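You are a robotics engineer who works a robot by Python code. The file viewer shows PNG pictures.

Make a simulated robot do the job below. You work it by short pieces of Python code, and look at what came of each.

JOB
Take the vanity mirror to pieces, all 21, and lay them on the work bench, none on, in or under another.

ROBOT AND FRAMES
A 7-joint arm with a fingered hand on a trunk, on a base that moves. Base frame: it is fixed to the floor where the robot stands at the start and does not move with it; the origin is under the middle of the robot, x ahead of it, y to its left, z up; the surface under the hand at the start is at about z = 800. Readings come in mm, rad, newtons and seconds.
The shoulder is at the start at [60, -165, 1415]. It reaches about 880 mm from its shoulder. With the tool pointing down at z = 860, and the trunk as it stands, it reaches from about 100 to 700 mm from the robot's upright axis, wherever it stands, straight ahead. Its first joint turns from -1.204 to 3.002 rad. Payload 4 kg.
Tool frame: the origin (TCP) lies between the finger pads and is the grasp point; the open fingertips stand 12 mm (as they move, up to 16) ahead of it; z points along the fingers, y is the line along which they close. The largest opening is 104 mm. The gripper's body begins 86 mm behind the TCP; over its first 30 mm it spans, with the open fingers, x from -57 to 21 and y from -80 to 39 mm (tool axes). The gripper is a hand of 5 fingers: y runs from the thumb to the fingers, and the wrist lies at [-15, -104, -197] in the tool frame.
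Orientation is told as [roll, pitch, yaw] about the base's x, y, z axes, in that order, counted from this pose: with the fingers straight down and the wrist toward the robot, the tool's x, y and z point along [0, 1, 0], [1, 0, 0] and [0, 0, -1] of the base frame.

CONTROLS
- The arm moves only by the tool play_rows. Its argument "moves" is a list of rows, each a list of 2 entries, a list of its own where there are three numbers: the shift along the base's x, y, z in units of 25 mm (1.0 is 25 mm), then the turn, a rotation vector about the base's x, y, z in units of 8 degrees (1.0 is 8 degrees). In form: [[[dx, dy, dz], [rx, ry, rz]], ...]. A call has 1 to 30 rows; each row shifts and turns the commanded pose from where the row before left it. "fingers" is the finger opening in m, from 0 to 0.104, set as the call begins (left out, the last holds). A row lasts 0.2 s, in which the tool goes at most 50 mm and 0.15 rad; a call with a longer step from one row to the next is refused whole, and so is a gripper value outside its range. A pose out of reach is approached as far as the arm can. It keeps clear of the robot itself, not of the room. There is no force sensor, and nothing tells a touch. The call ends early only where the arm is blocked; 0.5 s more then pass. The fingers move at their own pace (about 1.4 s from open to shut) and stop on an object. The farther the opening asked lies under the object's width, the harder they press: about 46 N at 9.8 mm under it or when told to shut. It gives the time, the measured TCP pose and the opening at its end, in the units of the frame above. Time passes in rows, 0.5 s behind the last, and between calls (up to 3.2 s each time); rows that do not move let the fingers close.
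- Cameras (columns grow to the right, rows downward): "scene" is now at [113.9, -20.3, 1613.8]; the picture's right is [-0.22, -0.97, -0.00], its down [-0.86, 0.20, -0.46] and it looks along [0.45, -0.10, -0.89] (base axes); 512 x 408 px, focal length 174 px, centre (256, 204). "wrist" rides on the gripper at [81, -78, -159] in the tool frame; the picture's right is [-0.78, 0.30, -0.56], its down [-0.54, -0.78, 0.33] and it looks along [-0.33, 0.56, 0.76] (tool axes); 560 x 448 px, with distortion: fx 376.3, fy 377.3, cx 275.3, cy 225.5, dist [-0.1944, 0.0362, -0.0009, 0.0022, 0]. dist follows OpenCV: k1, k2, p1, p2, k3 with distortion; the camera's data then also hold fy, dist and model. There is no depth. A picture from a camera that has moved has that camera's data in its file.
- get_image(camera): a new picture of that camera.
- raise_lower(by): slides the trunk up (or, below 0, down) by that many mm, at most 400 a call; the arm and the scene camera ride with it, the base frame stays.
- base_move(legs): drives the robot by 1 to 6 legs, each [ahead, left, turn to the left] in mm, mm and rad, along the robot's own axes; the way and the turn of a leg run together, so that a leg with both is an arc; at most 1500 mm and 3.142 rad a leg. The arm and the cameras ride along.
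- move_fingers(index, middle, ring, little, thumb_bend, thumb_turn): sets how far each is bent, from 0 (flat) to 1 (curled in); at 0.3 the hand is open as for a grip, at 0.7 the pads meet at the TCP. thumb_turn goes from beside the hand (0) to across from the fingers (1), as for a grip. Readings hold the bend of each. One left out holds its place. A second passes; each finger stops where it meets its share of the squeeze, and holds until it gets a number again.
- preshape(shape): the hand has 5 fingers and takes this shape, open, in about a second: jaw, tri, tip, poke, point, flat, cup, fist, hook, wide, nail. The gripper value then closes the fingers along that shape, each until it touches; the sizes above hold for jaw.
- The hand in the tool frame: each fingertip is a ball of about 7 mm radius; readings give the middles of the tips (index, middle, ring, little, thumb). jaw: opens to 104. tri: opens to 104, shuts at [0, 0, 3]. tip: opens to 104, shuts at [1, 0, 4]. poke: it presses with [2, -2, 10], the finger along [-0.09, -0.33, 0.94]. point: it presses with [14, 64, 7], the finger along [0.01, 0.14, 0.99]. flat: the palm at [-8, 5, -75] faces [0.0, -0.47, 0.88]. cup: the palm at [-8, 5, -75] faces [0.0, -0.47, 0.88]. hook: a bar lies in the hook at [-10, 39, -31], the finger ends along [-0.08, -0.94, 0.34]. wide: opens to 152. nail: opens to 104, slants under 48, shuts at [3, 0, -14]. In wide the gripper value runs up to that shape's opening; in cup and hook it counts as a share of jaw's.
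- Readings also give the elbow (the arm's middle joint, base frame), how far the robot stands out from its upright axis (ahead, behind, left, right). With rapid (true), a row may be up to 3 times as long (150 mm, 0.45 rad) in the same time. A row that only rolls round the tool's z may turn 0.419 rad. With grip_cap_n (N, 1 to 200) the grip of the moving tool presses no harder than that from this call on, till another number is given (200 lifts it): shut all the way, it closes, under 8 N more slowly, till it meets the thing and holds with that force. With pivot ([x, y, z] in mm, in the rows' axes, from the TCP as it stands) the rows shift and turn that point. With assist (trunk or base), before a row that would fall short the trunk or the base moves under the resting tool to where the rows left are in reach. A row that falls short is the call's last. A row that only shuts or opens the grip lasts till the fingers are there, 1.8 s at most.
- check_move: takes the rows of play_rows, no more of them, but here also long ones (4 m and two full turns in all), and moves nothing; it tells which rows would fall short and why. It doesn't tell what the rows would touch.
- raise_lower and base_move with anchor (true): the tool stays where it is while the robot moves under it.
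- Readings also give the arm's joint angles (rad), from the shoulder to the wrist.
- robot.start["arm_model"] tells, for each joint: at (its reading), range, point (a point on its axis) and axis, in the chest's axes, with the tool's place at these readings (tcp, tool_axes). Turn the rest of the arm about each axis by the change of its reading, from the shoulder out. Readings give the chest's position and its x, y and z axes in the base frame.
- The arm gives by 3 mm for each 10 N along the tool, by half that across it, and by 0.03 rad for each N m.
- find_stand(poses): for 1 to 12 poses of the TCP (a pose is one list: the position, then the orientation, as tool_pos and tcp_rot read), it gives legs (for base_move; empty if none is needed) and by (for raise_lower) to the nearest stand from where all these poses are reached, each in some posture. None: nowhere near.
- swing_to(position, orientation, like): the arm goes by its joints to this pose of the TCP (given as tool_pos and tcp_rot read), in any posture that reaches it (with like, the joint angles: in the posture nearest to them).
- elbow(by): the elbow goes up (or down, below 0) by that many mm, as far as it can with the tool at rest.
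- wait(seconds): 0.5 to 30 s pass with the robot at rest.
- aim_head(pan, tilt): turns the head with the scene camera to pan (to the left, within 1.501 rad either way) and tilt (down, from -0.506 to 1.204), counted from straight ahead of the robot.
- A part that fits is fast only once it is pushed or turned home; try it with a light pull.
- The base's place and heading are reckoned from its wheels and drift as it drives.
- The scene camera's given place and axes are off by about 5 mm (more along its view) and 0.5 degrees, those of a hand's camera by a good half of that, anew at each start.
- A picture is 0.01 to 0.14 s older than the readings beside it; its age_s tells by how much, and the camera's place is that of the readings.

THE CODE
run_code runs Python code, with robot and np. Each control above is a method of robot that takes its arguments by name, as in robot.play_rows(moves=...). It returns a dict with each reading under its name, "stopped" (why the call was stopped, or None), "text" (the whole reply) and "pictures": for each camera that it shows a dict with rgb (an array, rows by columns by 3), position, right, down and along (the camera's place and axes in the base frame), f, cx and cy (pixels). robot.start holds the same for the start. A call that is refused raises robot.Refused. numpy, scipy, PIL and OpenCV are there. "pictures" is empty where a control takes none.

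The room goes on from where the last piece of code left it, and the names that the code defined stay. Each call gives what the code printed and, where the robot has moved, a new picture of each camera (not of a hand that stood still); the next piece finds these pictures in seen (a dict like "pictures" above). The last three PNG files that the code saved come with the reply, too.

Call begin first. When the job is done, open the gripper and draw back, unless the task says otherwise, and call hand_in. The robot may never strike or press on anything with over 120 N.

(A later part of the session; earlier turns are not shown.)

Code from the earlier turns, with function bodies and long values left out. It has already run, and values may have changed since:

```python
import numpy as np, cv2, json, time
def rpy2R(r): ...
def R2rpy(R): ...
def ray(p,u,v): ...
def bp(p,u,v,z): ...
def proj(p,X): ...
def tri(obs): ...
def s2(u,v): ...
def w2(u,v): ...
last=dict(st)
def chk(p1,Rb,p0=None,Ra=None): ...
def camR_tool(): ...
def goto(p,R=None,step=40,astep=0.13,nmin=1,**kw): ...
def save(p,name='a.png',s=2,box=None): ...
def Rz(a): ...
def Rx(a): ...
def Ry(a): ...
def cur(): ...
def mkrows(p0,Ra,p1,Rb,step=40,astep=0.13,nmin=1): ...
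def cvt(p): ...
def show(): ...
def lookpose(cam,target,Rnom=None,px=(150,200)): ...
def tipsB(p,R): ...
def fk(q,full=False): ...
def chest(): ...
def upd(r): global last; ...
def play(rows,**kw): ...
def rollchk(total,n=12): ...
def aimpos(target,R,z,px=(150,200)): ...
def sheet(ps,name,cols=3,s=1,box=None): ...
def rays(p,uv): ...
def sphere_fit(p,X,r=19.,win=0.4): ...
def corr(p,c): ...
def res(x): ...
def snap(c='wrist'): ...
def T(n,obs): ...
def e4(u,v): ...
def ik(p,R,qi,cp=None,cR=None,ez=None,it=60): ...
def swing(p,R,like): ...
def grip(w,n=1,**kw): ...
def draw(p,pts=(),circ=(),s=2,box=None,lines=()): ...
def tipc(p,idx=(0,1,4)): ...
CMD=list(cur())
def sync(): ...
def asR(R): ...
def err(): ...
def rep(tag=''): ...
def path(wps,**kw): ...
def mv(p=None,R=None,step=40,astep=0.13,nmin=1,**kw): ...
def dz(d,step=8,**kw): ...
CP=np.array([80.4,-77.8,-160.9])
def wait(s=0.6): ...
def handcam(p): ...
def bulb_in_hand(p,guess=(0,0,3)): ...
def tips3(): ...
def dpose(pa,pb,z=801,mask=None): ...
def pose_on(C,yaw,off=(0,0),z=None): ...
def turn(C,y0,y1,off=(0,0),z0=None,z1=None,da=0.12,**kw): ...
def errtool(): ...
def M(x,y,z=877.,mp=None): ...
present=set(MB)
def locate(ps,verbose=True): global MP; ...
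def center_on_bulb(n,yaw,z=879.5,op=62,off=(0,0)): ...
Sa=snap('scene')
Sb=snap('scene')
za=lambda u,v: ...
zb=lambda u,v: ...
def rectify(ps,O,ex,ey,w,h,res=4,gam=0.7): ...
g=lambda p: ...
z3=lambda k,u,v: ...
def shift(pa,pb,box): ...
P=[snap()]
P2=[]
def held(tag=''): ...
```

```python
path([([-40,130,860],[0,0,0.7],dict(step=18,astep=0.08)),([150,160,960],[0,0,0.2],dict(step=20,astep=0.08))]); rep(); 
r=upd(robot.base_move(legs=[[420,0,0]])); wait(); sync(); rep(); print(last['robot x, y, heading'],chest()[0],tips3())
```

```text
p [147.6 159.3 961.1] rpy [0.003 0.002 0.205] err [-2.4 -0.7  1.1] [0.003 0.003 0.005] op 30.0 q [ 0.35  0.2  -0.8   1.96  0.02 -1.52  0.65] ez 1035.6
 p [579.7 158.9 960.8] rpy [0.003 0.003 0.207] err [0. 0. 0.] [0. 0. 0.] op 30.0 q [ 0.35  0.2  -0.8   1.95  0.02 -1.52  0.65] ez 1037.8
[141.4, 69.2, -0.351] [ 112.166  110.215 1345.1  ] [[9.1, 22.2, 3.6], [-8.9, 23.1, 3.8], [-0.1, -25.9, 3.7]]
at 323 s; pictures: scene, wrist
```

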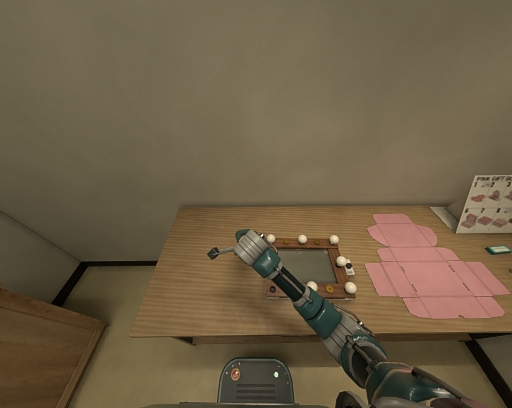

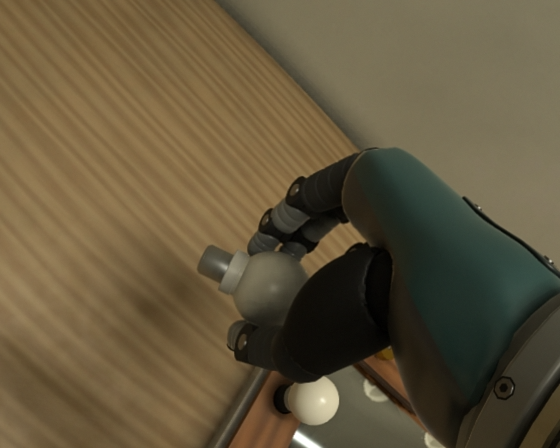

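```python
r=upd(robot.raise_lower(by=-130,anchor=True)); wait(); sync(); rep()
print(chk([800,220,900],rpy2R([0,0,0.3]))['text'].split('\n')[0])
mv([800,220,900],[0,0,0.3],step=20); mv([800,220,835],step=12); wait(); rep()
Pp=[snap()]
for z in [826,822,820,818,816.5,815]:
    mv([800,220,z],step=3); wait(); e=err()[0]; p=snap(); Pp.append(p); print(z,e.round(1),last['opening'],shift(Pp[0],p,(200,248,240,285)),dpose(Pp[-2],p)[0])
    if z<821 and dpose(Pp[-2],p)[0][2]>-0.9: break
sheet([g(p) for p in Pp[-4:]],'a.png',4,2.5,(170,200,350,390))
```

```text
p [579.2 159.9 960.7] rpy [0.003 0.002 0.207] err [0. 0. 0.] [0. 0. 0.] op 30.0 q [ 0.57  0.1  -0.72  2.11  0.13 -1.9   0.6 ] ez 934.9
every row is in reach
 p [798.9 218.  837. ] rpy [-0.005  0.002  0.297] err [-1.1 -2.   2. ] [-0.005  0.    -0.003] op 30.0 q [ 0.96 -0.03 -0.95  0.94  0.41 -1.05  0.51] ez 1030.7
826 [-0.7 -1.   1.1] 30.0 (np.int64(0), np.int64(0), 1.0) [-0.16  0.53 -9.41]
822 [ 0.3 -0.8  1.5] 30.0 (np.int64(0), np.int64(0), 0.99) [ 0.48 -0.3  -3.06]
820 [-0.2  0.6  0.8] 30.0 (np.int64(0), np.int64(0), 0.99) [-0.83  0.52 -2.6 ]
818 [-0.5  0.2  0.2] 30.0 (np.int64(0), np.int64(0), 0.99) [ 0.47 -0.12 -2.38]
816.5 [-0.5  0.1 -0.5] 30.0 (np.int64(0), np.int64(0), 0.99) [ 0.2   0.36 -0.46]
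at 339 s; pictures: scene, wrist, a.png
```

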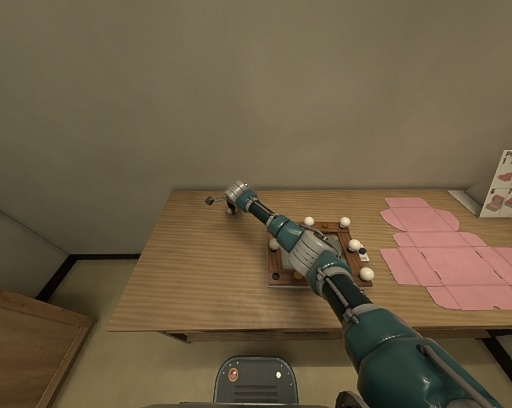

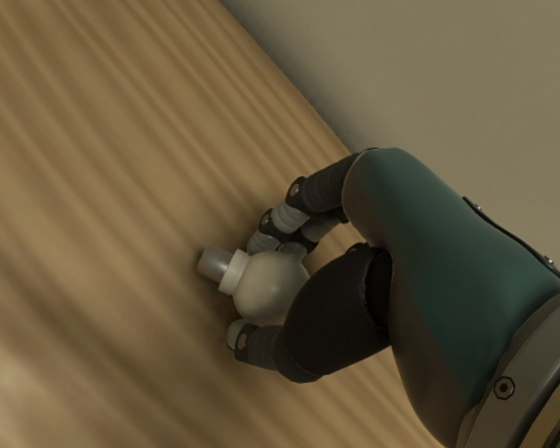

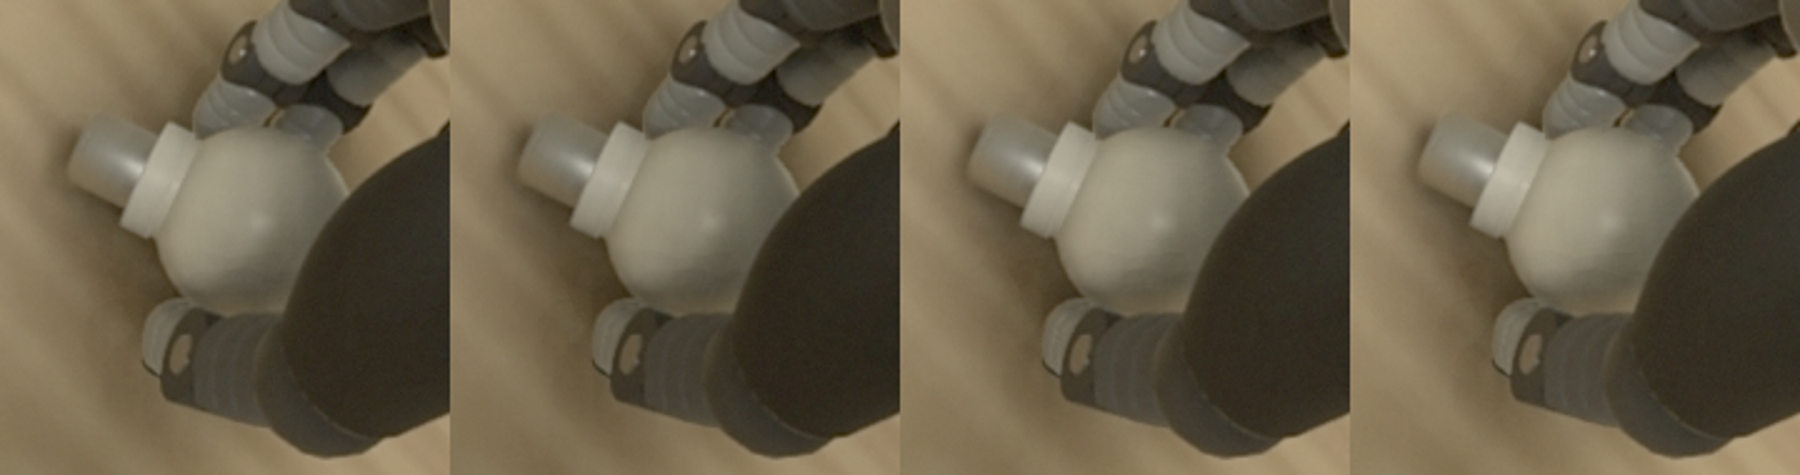

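```python
mv([800,220,815.3],step=3); wait(); p=snap(); print(err()[0],dpose(Pp[-1],p)[0]); Q1=[p]
grip(38,n=1); Q1.append(snap()); grip(48,n=1); grip(60); Q1.append(snap())
dz(70,step=12); wait(); p=snap(); Q1.append(p); rep()
sheet([g(p) for p in Q1],'a.png',4,2,(120,200,350,420))
X=np.array([800,220,821.]); o=sphere_fit(p,X,19.8); print(o,p['position']+ray(p,*o[0])*19.8/np.sin(o[1]))
```

```text
[-0.716 -0.589  0.2  ] [-0.61 -0.74 -2.55]
 p [800.2 218.6 886.5] rpy [-0.005  0.002  0.297] err [ 0.2 -1.4  1.2] [-0.005  0.    -0.003] op 58.0 q [ 1.05  0.02 -1.01  1.03  0.51 -1.15  0.56] ez 1053.6
(array([209.616, 310.724]), np.float64(0.07899900196188858), np.int64(61)) [799.917 219.843 821.789]
at 345 s; pictures: scene, wrist, a.png
```

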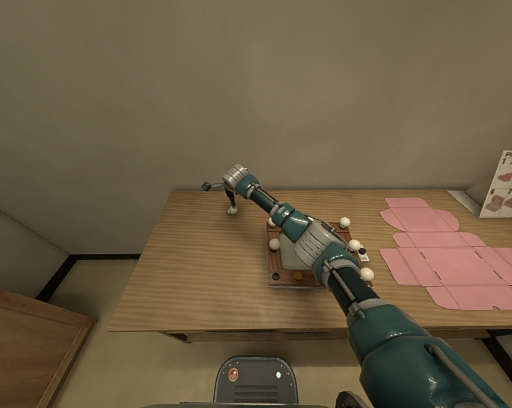

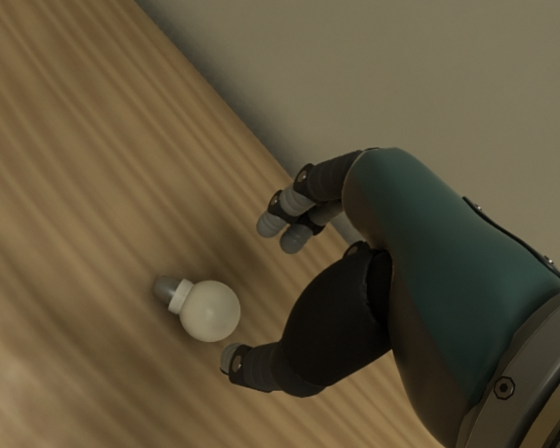

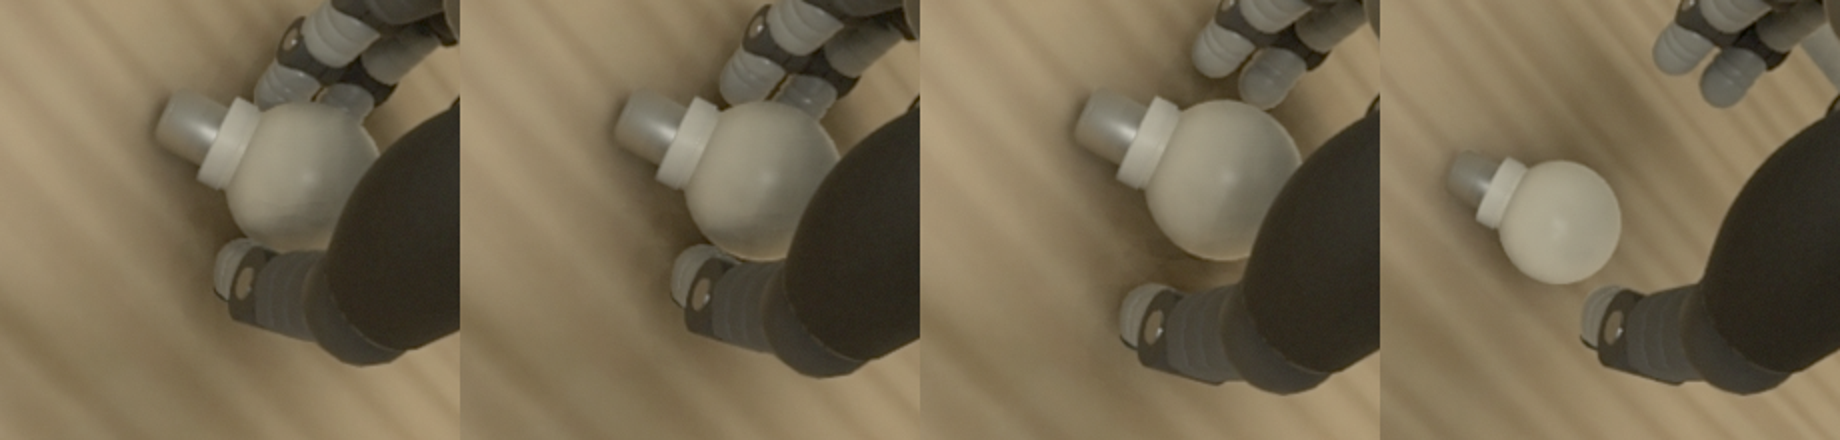

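```python
present.discard('FL')
mv([700,120,960],[0,0,0.2],step=30)
PS=[]
for yaw,tg in [(0.2,[600,-30,870]),(-0.3,[600,-90,870])]:
    R=rpy2R([0,0,yaw]); p=aimpos(tg,R,985,(150,210))
    mv(p,R); wait(); PS.append(snap()); locate([PS[-1]])
locate(PS); rep()
C0=center_on_bulb('ML',0.0,z=872.5,op=58,off=(0.7,0.3)); rep()
REF=snap(); print(bulb_in_hand(REF,(0,0,-4)))
grip(42,grip_cap_n=14); grip(30,n=2,grip_cap_n=14); wait(); print(errtool(),tips3(),last['opening'])
Pq=[snap()]
for k in range(5):
    dz(2); wait(); p=snap(); Pq.append(p); e=err()[0]; d=dpose(REF,p)[0]; print(k,e.round(1),tips3(),last['opening'],d)
    if k>0 and d[2]>2*(k+1)-1.5: break
sheet([g(p) for p in Pq],'a.png',3,2.5,(140,220,330,390))
```

```text
MP [ 582.782 -100.906   -0.022] n 4 rms 0.45
MP [ 582.3   -101.79    -0.023] n 5 rms 0.66
MP [ 582.625 -101.333   -0.022] n 8 rms 0.74
 p [ 519.  -134.3  985.6] rpy [-0.001 -0.001 -0.297] err [-0.7 -2.   0.6] [-0.001 -0.001  0.003] op 58.0 q [ 0.47  1.23 -0.5   2.48  0.75 -1.62  1.24] ez 1115.9
shift [-1.   1.1  0. ] 70
 p [583.4  45.8 873.8] rpy [0.002 0.002 0.001] err [-1.1  1.7  1.3] [0.002 0.002 0.001] op 57.8 q [ 0.63  0.65 -0.99  2.15  0.32 -1.57  1.09] ez 993.0
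(array([ 0.9,  1.6, -3.2]), np.int64(45), array([268.3, 287.9]))
(array([ 1.5, -1.1, -1.1]), np.float64(3.0)) [[8.9, 22.8, 3.5], [-8.2, 24.6, 4.3], [0.5, -24.2, 2.8]] 32.2
0 [-1.   1.6 -0.8] [[8.0, 23.1, 3.8], [-7.6, 24.8, 4.2], [0.5, -24.2, 2.8]] 32.7 [ 0.22 -0.15 -0.08]
1 [-0.9  1.5  0.9] [[8.7, 22.1, 4.0], [-9.3, 24.3, 3.9], [0.5, -24.2, 2.8]] 32.0 [ 0.43 -0.16  3.91]
at 362 s; pictures: scene, wrist, a.png
```

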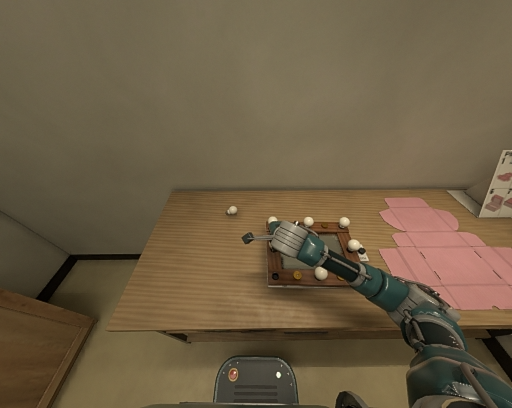

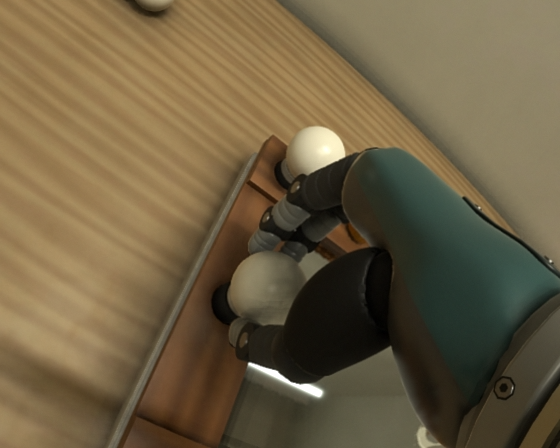

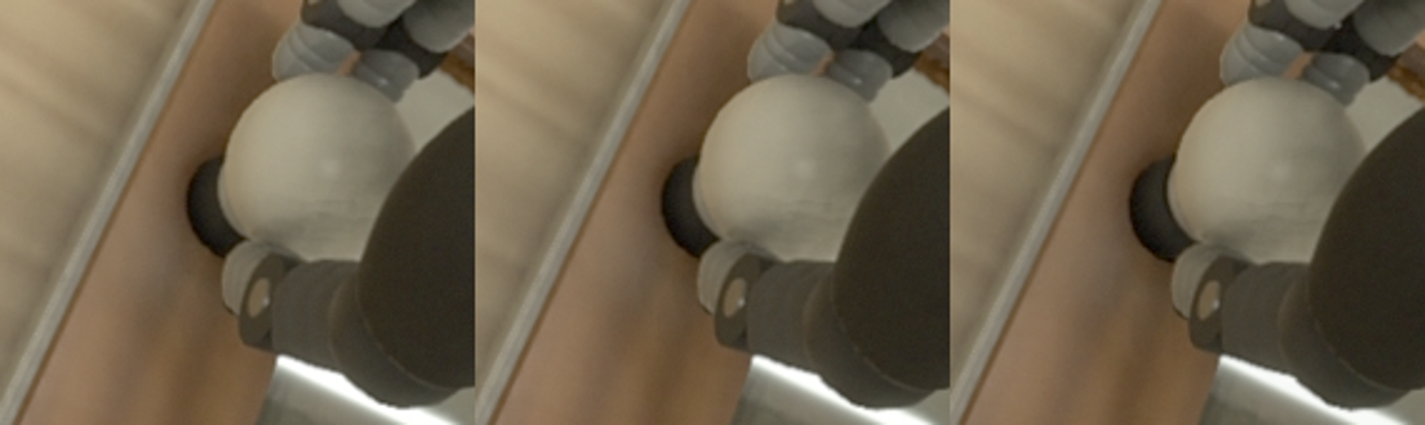

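```python
dz(4,step=4,grip_cap_n=6); wait(1); Pq=[snap()]; print(tips3(),last['opening'])
dz(20,step=5); Pq.append(snap()); print(tips3(),last['opening'])
mv([CMD[0][0],CMD[0][1],955],step=12); Pq.append(snap()); print(tips3(),last['opening'])
mv([795,135,955],[0,0,0.15],step=20); mv([795,135,855],step=15); wait(); rep(); Pq.append(snap()); print(tips3(),last['opening'])
sheet([g(p) for p in Pq],'a.png',4,2.5,(170,200,350,390))
print(bulb_in_hand(Pq[-1],(0,0,-4)))
```

```text
[[7.4, 22.5, 3.5], [-8.7, 24.6, 3.2], [-2.1, -25.1, 2.8]] 34.3
[[7.4, 22.5, 3.5], [-8.7, 24.6, 3.2], [-2.1, -25.1, 2.8]] 34.3
[[7.4, 22.5, 3.5], [-8.7, 24.6, 3.2], [-2.1, -25.1, 2.8]] 34.3
 p [794.8 133.9 856.6] rpy [0.001 0.003 0.147] err [-0.2 -1.1  1.6] [ 0.001  0.003 -0.003] op 34.3 q [ 0.96  0.2  -1.    1.2   0.46 -1.17  0.69] ez 1030.0
[[7.4, 22.5, 3.5], [-9.1, 22.9, 4.4], [0.0, -24.5, 2.9]] 34.3
(array([-0.5,  2.5, -1.3]), np.int64(36), array([269.1, 288.4]))
at 372 s; pictures: scene, wrist, a.png
```

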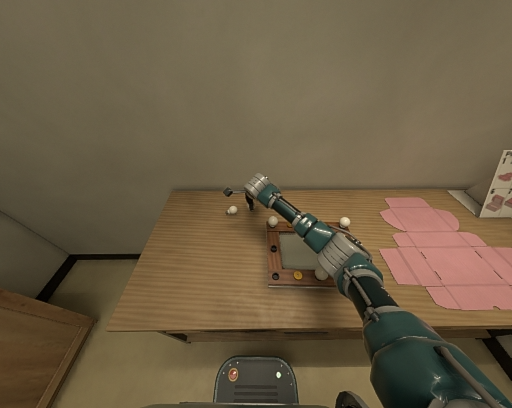

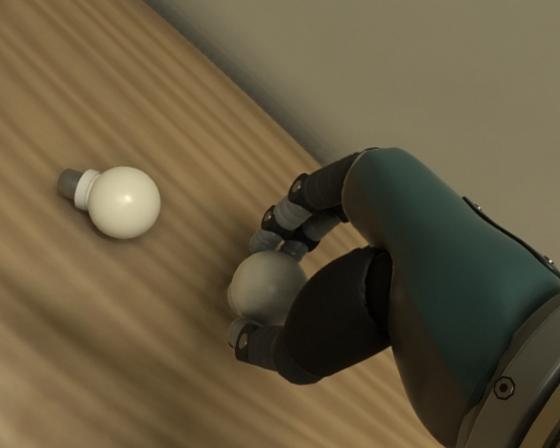

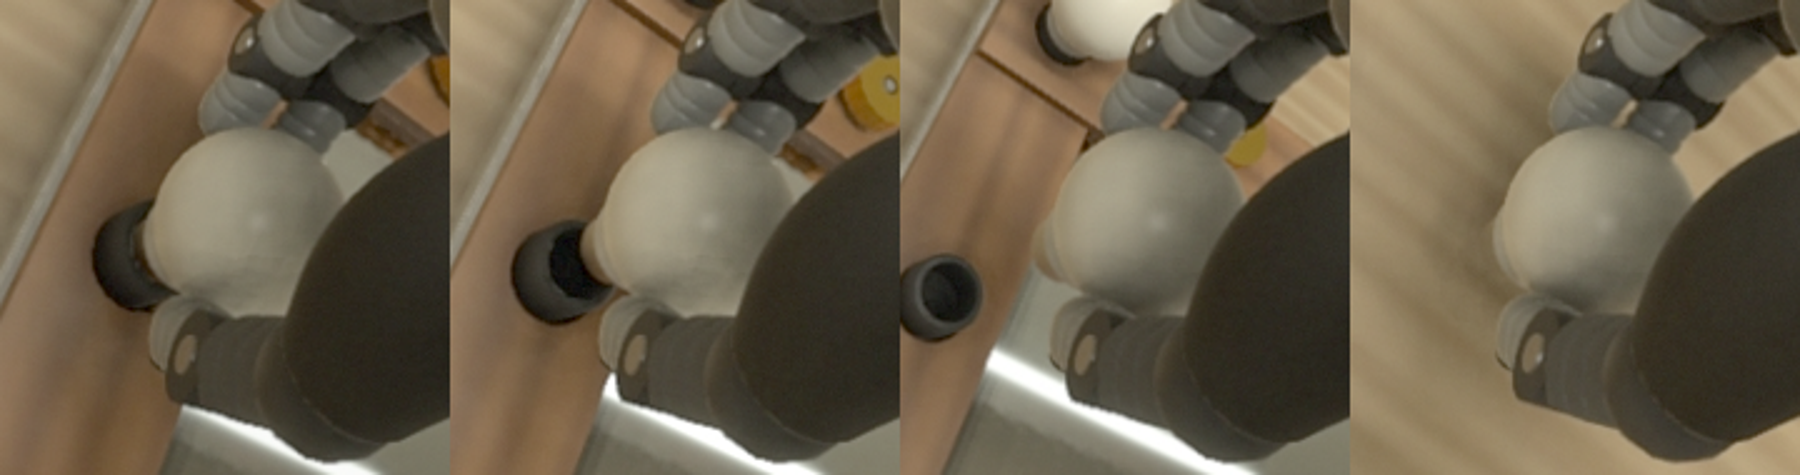

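```python
def touch_down(z0,zmin,step=2.,thr=2.0,verbose=True,zs=801):
    x,y=CMD[0][:2]
    mv([x,y,z0],step=6); wait(); ref=snap(); prev=ref; tot=0; z=z0
    while z>zmin:
        z-=step; mv([x,y,z],step=3); p=snap(); d=dpose(prev,p,zs)[0]; prev=p; tot+=d[2]
        lag=tot-(z-z0)
        if verbose: print('  z',round(z,1),'meas',last['tool_pos'][2],'img',round(z0+tot,1),'lag',round(lag,1))
        if lag>thr: return True
    return False
print(touch_down(847,835))
p=snap(); save(g(p),'a.png',3,(170,200,350,390)); print(tips3())
```

```text
z 845.0 meas 845.1 img 844.2 lag -0.8
  z 843.0 meas 842.7 img 842.6 lag -0.4
  z 841.0 meas 842.0 img 840.0 lag -1.0
  z 839.0 meas 839.9 img 838.3 lag -0.7
  z 837.0 meas 838.7 img 836.3 lag -0.7
  z 835.0 meas 837.0 img 834.7 lag -0.3
False
[[8.0, 23.4, 3.8], [-9.1, 24.1, 3.9], [-0.5, -25.2, 3.1]]
at 377 s; pictures: scene, wrist, a.png
```

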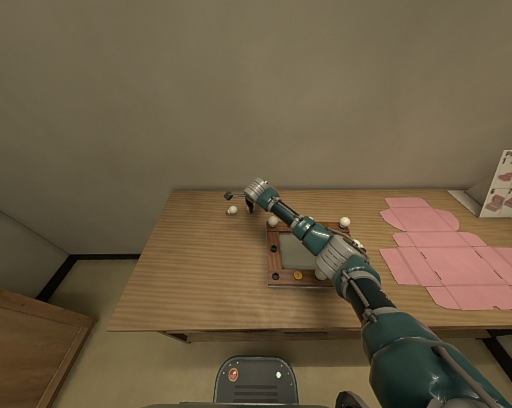

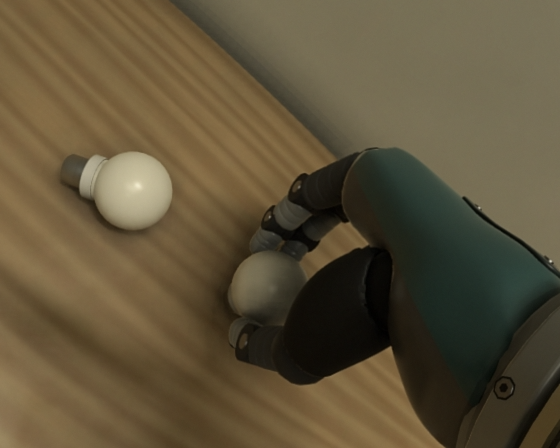

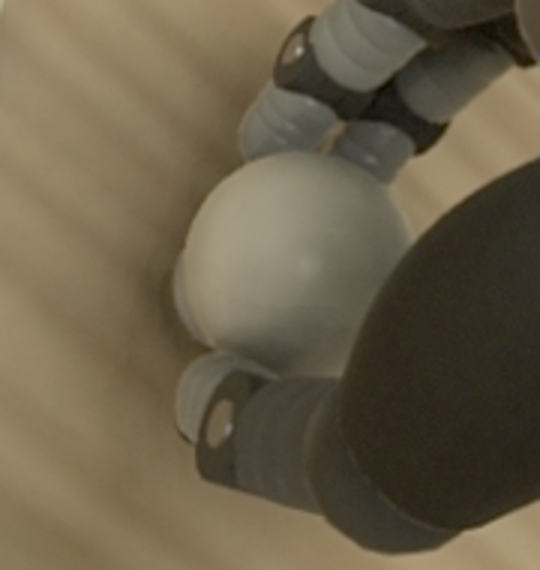

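```python
pa=snap()
print(touch_down(835,830,step=1.5,thr=1.8))
p=snap(); sheet([g(pa),g(p)],'a.png',2,4,(200,200,350,390)); print(tips3())
```

```text
z 833.5 meas 834.5 img 833.6 lag 0.1
  z 832.0 meas 833.3 img 832.3 lag 0.3
  z 830.5 meas 832.7 img 829.7 lag -0.8
  z 829.0 meas 831.3 img 829.0 lag -0.0
False
[[9.0, 21.2, 4.6], [-9.5, 20.9, 4.2], [-0.3, -20.4, 2.8]]
at 381 s; pictures: scene, wrist, a.png
```

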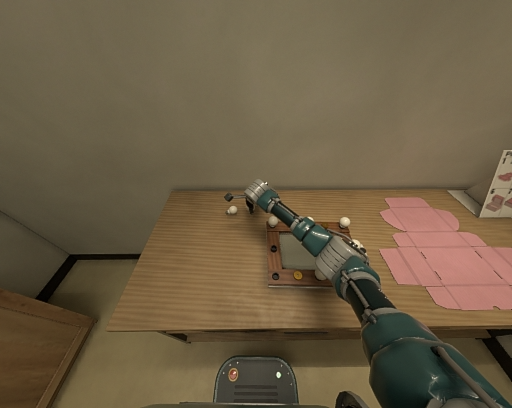

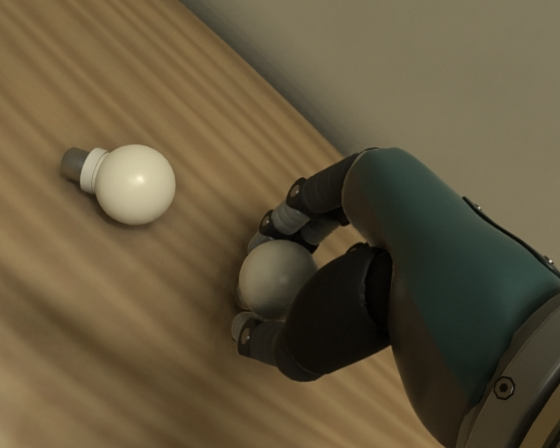

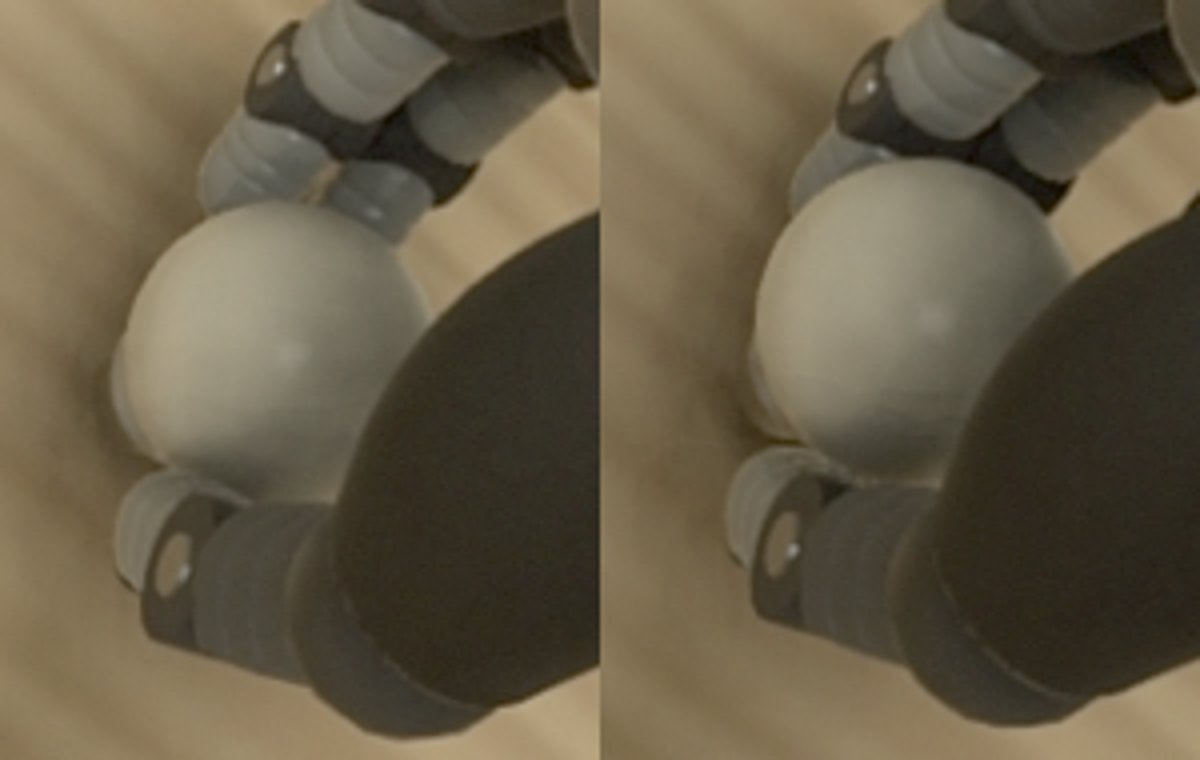

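```python
print(bulb_in_hand(pa,(0,1,-4)),bulb_in_hand(p,(0,4,-10)))
Pq=[p]
for w in [35,42]:
    grip(w); p=snap(); Pq.append(p); print(w,bulb_in_hand(p,(0,4,-10)),tips3())
sheet([g(p) for p in Pq],'a.png',3,4,(200,200,350,390))
```

```text
(array([-1.3,  3.6,  0.6]), np.int64(33), array([268.8, 288. ])) (array([  1.6,   4. , -12.2]), np.int64(35), array([278.7, 279.5]))
35 (array([ 2.6,  1.5, -8.3]), np.int64(40), array([271.3, 284.3])) [[7.5, 24.4, 4.5], [-8.9, 24.8, 3.5], [0.3, -24.6, 3.3]]
42 (array([ 4.1, -2.8, -9.9]), np.int64(42), array([268. , 289.9])) [[7.9, 27.9, 3.9], [-8.7, 27.6, 4.6], [0.0, -28.9, 2.9]]
at 382 s; pictures: scene, wrist, a.png
```

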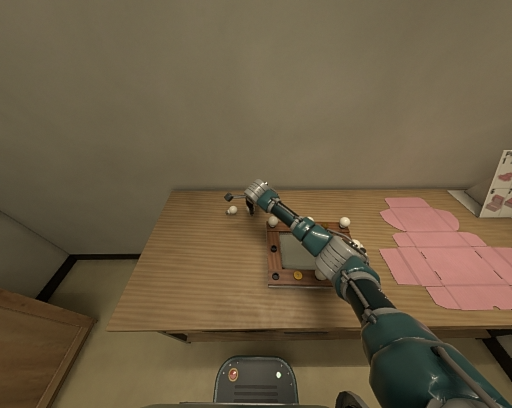

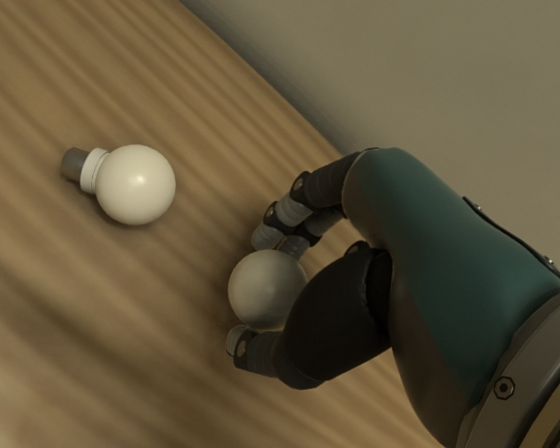

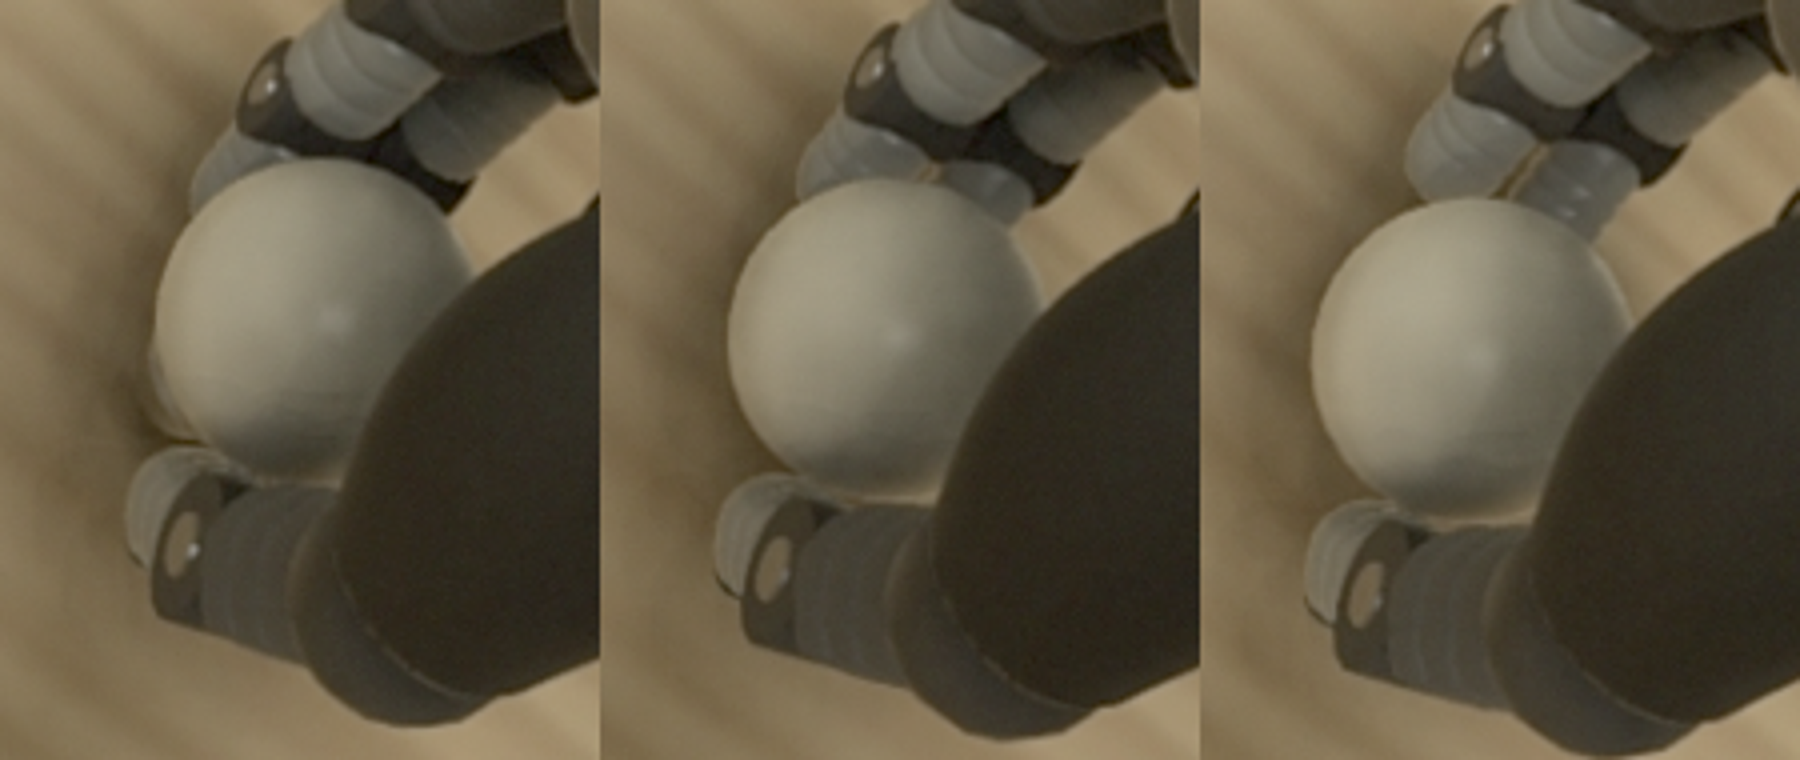

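```python
wait(2); p=snap(); Pq=[p]; print(bulb_in_hand(p,(2,-1,-9)))
for w in [47,52]:
    grip(w); wait(1); p=snap(); Pq.append(p); print(w,bulb_in_hand(p,(2,-2,-9)),tips3())
sheet([g(p) for p in Pq],'a.png',3,4,(200,200,350,390))
```

```text
(array([ 4.1, -2.9, -9.6]), np.int64(44), array([267.7, 290.2]))
47 (array([ 5.5, -5.7, -9.4]), np.int64(49), array([263.4, 294. ])) [[8.5, 31.4, 4.2], [-8.7, 31.3, 3.6], [-1.4, -32.4, 3.5]]
52 (array([2.4, 9.1, 0.9]), np.int64(19), array([266.3, 275.8])) [[7.9, 33.1, 4.3], [-9.1, 32.6, 3.9], [0.2, -33.7, 2.8]]
at 388 s; pictures: scene, wrist, a.png
```

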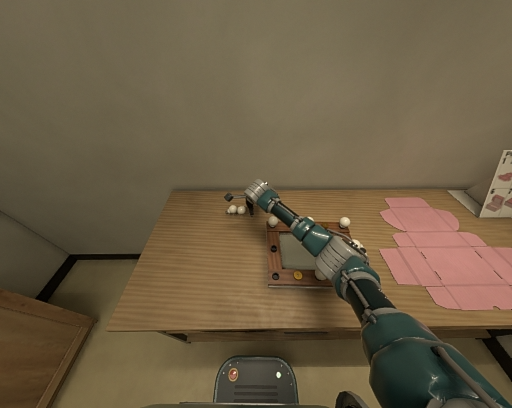

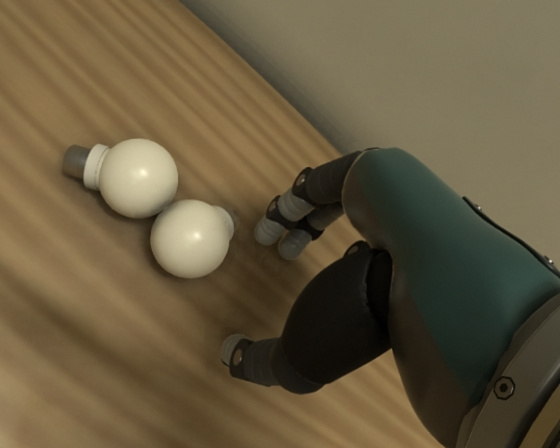

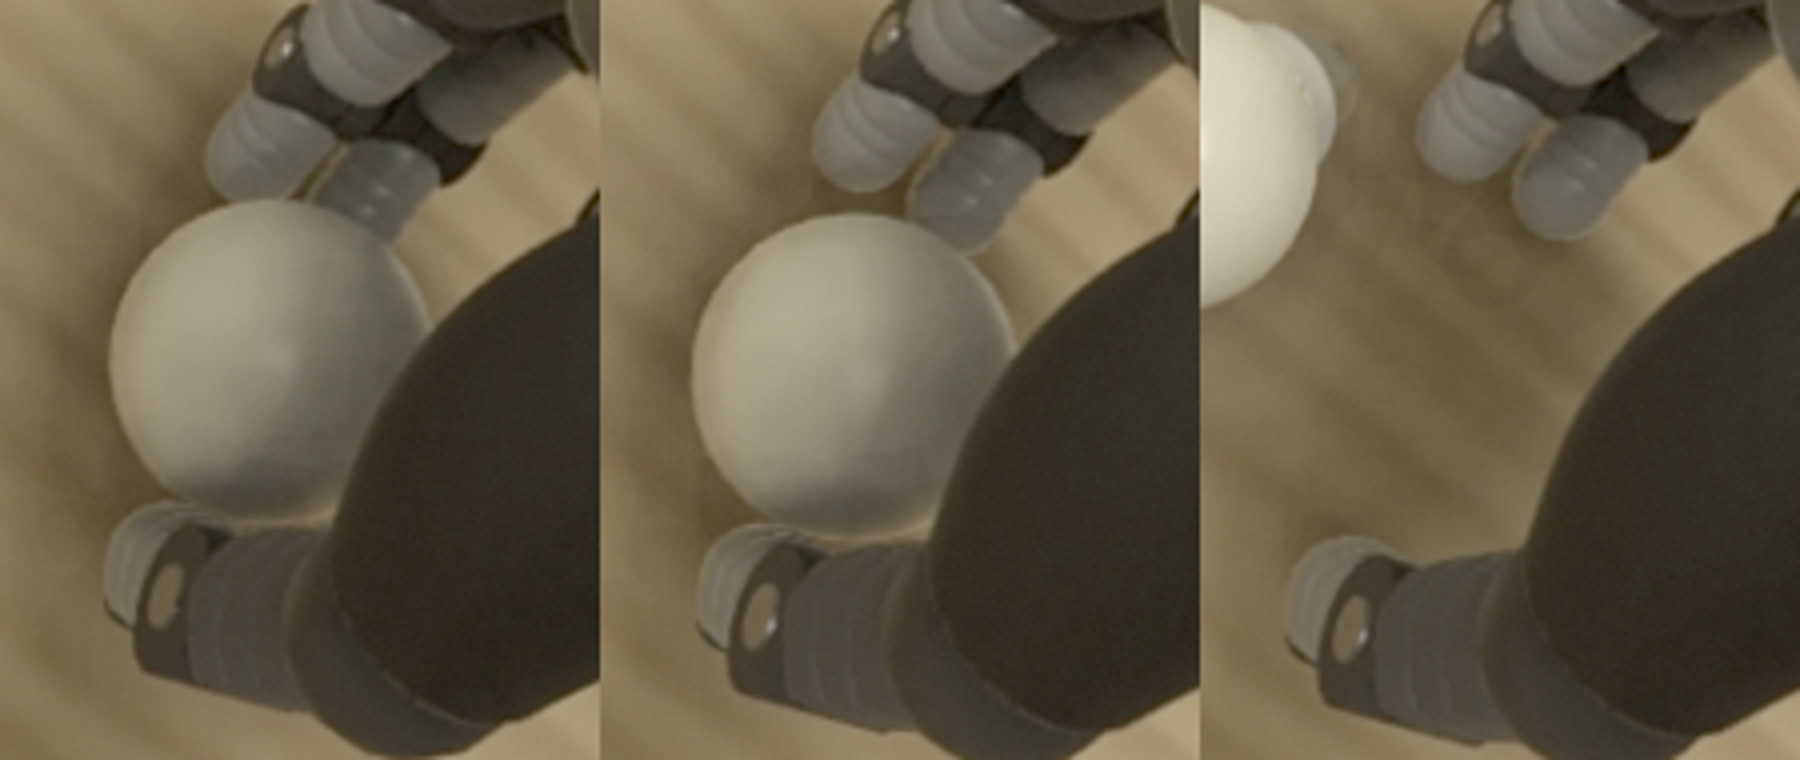

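```python
dz(75,step=12)
r=upd(robot.base_move(legs=[[0,100,0]])); wait(); sync(); rep()
mv([770,200,900],[0,0,0.3]); wait(); rep(); E1=snap()
mv([790,160,900],[0,0,0.9]); wait(); rep(); E2=snap()
sheet([g(E1),g(E2)],'a.png',2,2.5,(20,100,340,420))
```

```text
p [796.2 233.4 906.3] rpy [0.001 0.003 0.146] err [0. 0. 0.] [0. 0. 0.] op 51.1 q [ 1.02  0.21 -0.98  1.26  0.5  -1.27  0.68] ez 1050.0
 p [768.9 201.7 899.6] rpy [-0.004 -0.006  0.295] err [-1.1  1.7 -0.4] [-0.002 -0.007 -0.005] op 51.1 q [ 0.95  0.36 -0.96  1.43  0.61 -1.23  0.54] ez 1038.4
 p [789.  159.2 896.5] rpy [-0.002  0.001  0.898] err [-1.  -0.8 -3.5] [-0.002 -0.001 -0.002] op 51.1 q [ 1.03  0.41 -0.91  1.16  1.18 -1.11 -0.41] ez 1061.0
at 396 s; pictures: scene, wrist, a.png
```

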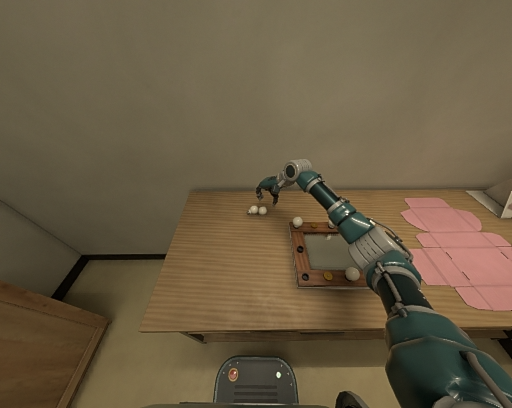

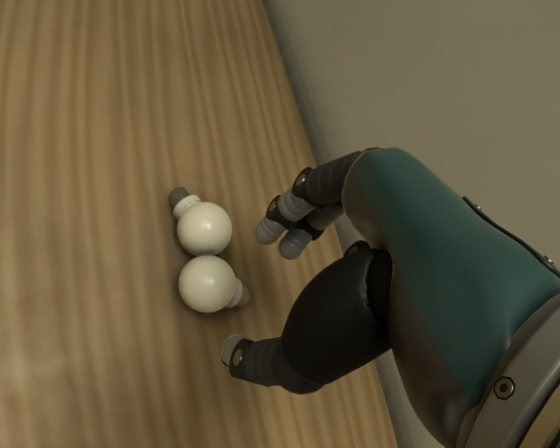

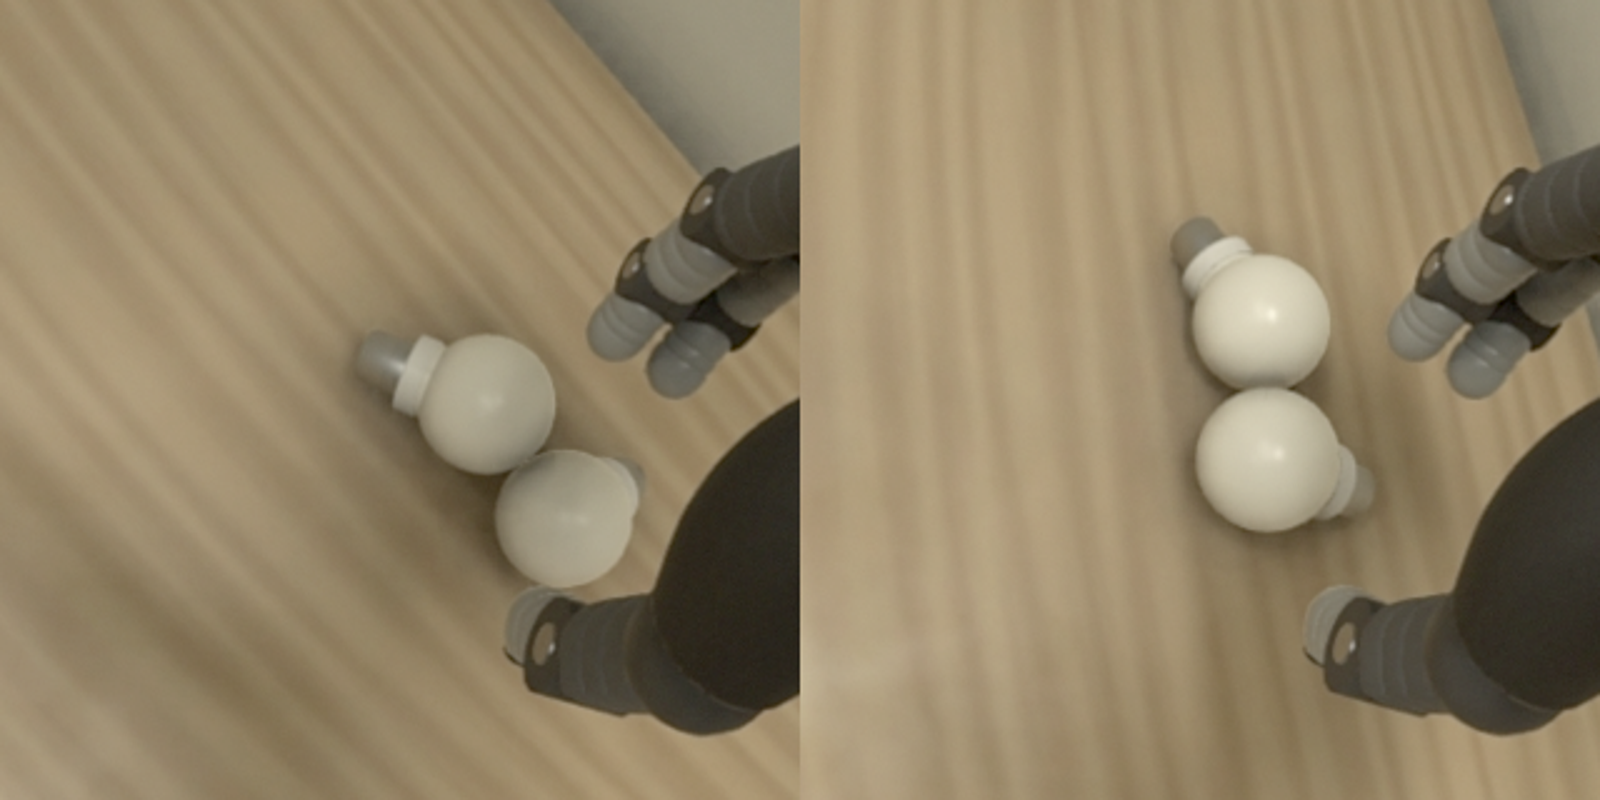

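```python
z4=lambda k,u,v:(20+(u-800*k+.5)/2.5-.5,100+(v+.5)/2.5-.5)
G1=T('g1',[(E1,*z4(0,486,403)),(E2,*z4(1,1261,322))]); G2_=T('g2',[(E1,*z4(0,563,518)),(E2,*z4(1,1268,460))])
c1=(bp(E1,*z4(0,366,356),809)+bp(E2,*z4(1,1192,232),809))/2; c2=(bp(E1,*z4(0,632,476),809)+bp(E2,*z4(1,1364,492),809))/2
a1=np.arctan2(*(c1-G1)[[1,0]]); a2=np.arctan2(*(c2-G2_)[[1,0]]); print(c1,c2,a1,a2)
ZB=800.8
def refine_globe(Xg,R,h=38,r=19.8):
    mv(np.array(Xg)+[0,0,h],R,step=20); wait()
    p=snap(); hc=handcam(p); gg=CMD[1].T@(Xg-CMD[0]); o=sphere_fit(hc,gg,r)
    d=CMD[1]@ray(hc,*o[0]); c=CMD[0]+CMD[1]@CP; X=c+d*(Xg[2]-c[2])/d[2]
    print('refine',(X-Xg).round(1),o[2],'range z',(c+d*r/np.sin(o[1]))[2].round(1))
    assert np.linalg.norm(X-Xg)<9 and o[2]>30
    return X
def move_lying(Xg,yaw,dest,yaw2):
    Xg=np.array([Xg[0],Xg[1],ZB+20]); R=rpy2R([0,0,yaw])
    mv([Xg[0],Xg[1],890],R,fingers=0.056,step=30)
    X=refine_globe(Xg,R,42)
    c=X-R@np.array([0.5,0.3,0]); mv([c[0],c[1],ZB+16.3],step=7); wait(); rep()
    grip(42,grip_cap_n=6); grip(31,n=3,grip_cap_n=6); print(tips3(),last['opening']); A=snap()
    dz(8,step=3); B=snap(); dz(45,step=10)
    mv([dest[0],dest[1],CMD[0][2]],[0,0,yaw2],step=20,astep=0.08); mv([dest[0],dest[1],ZB+24],step=10); mv([dest[0],dest[1],ZB+15.3],step=3); wait(); rep(); C=snap(); print(tips3())
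    grip(38); grip(48); grip(58); dz(65,step=12); wait(); D=snap()
    sheet([g(x) for x in (A,B,C,D)],'a.png',4,2,(120,180,350,400))
print(chk([790,410,830],rpy2R([0,0,0.45]))['text'].split('\n')[0])
```

```text
g1 [802.9 220.5 822. ] [array([ 0., -0.]), array([-0.,  0.])]
g2 [795.7 180.6 821.4] [array([ 0.1, -0.1]), array([-0.2,  0.1])]
[792.256 254.236 809.   ] [831.296 167.016 809.   ] 1.876562684393365 -0.36497937772179423
every row is in reach
at 396 s; pictures: scene, wrist
```

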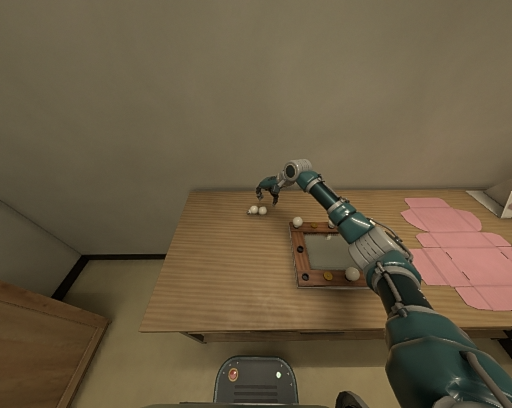

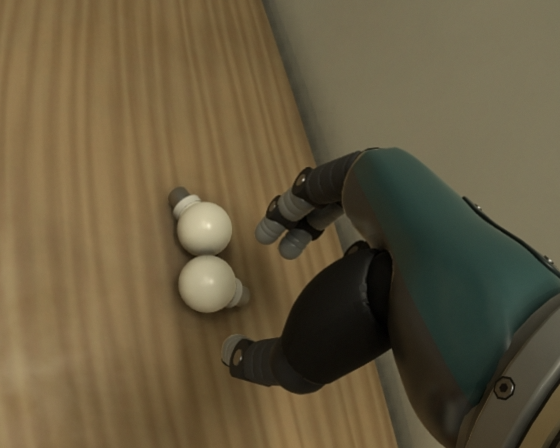

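```python
move_lying(G1,0.3,(795,405),0.45)
```

```text
refine [ 2.4 -2.3  0. ] 55 range z 825.0
 p [803.8 220.6 815.7] rpy [-0.002 -0.003  0.299] err [-1.4  2.9 -1.4] [-0.001 -0.003 -0.001] op 54.7 q [ 0.94  0.22 -1.02  1.09  0.58 -0.98  0.46] ez 1024.3
[[8.7, 22.0, 3.7], [-7.9, 23.0, 4.0], [0.6, -24.2, 3.0]] 32.5
 p [793.6 406.9 815.4] rpy [-0.004 -0.005  0.447] err [-1.4  1.9 -0.7] [-0.001 -0.006 -0.003] op 32.8 q [ 1.17 -0.22 -1.47  0.57  0.87 -0.75  0.53] ez 1091.4
[[8.1, 23.5, 4.0], [-9.0, 22.9, 4.0], [0.9, -23.6, 3.2]]
at 418 s; pictures: scene, wrist, a.png
```

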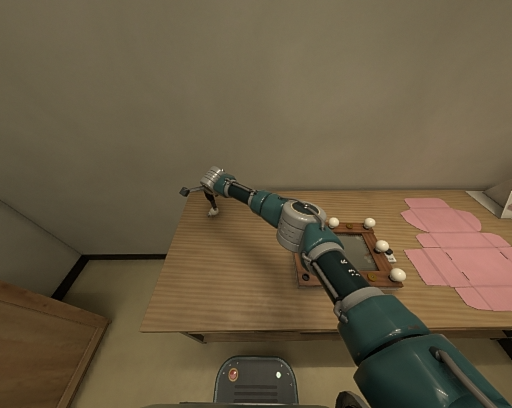

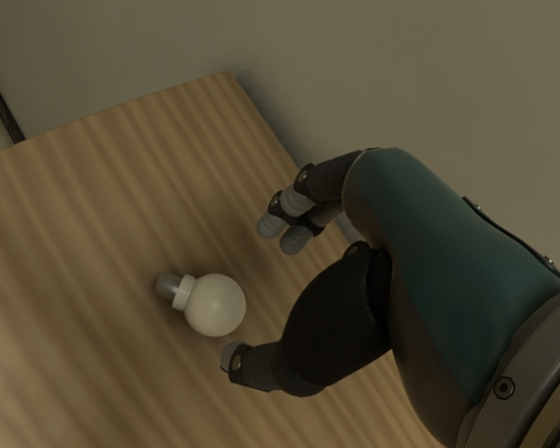

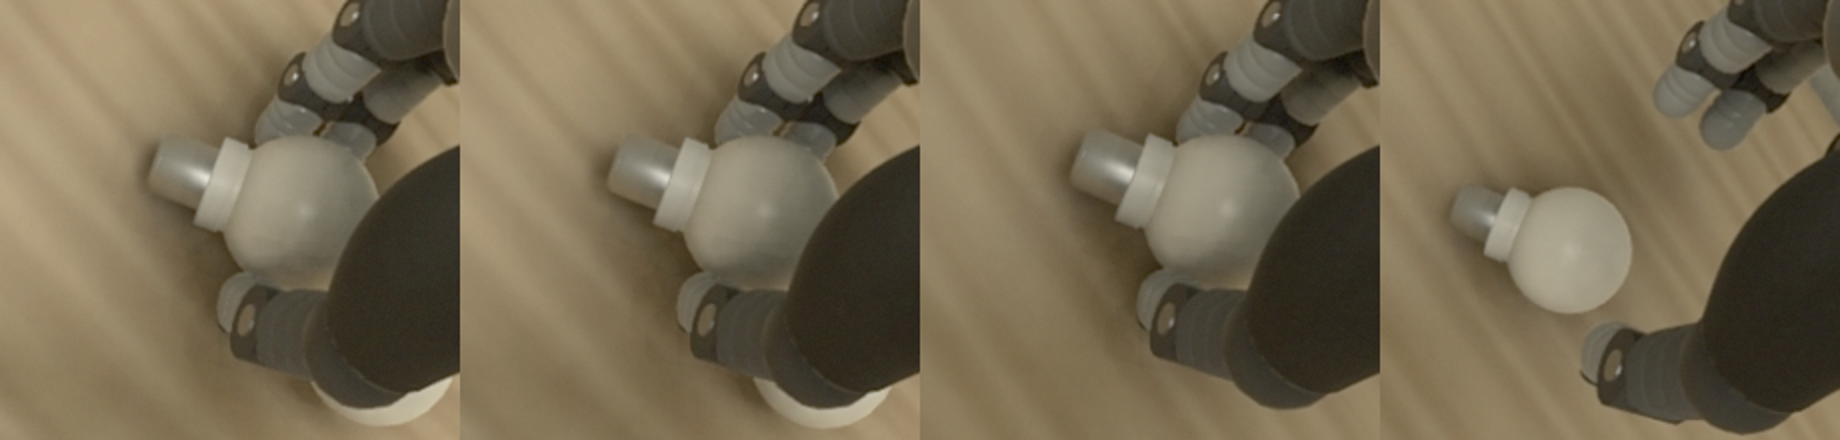

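```python
mv([780,260,900],[0,0,0.8]); 
print(chk([795,340,830],rpy2R([0,0,0.8]))['text'].split('\n')[0])
move_lying(G2_,1.15,(795,338),0.8)
```

```text
every row is in reach
refine [-0.5 -1.3  0. ] 68 range z 823.7
 p [793.7 182.8 815.9] rpy [-0.001 -0.006  1.145] err [-1.8  3.9 -1.2] [ 0.005 -0.003 -0.005] op 55.8 q [ 1.11  0.3  -1.22  0.78  1.62 -0.94 -0.91] ez 1078.9
[[7.9, 23.2, 4.0], [-9.0, 24.0, 4.2], [-0.1, -22.6, 2.6]] 34.0
 p [795.5 340.7 814.2] rpy [-0.002 -0.005  0.798] err [ 0.5  2.7 -1.9] [ 0.002 -0.005 -0.002] op 34.1 q [ 1.15  0.01 -1.4   0.74  1.22 -0.72 -0.1 ] ez 1081.6
[[7.9, 23.2, 4.0], [-9.0, 24.0, 4.2], [-0.1, -22.6, 2.6]]
at 440 s; pictures: scene, wrist, a.png
```

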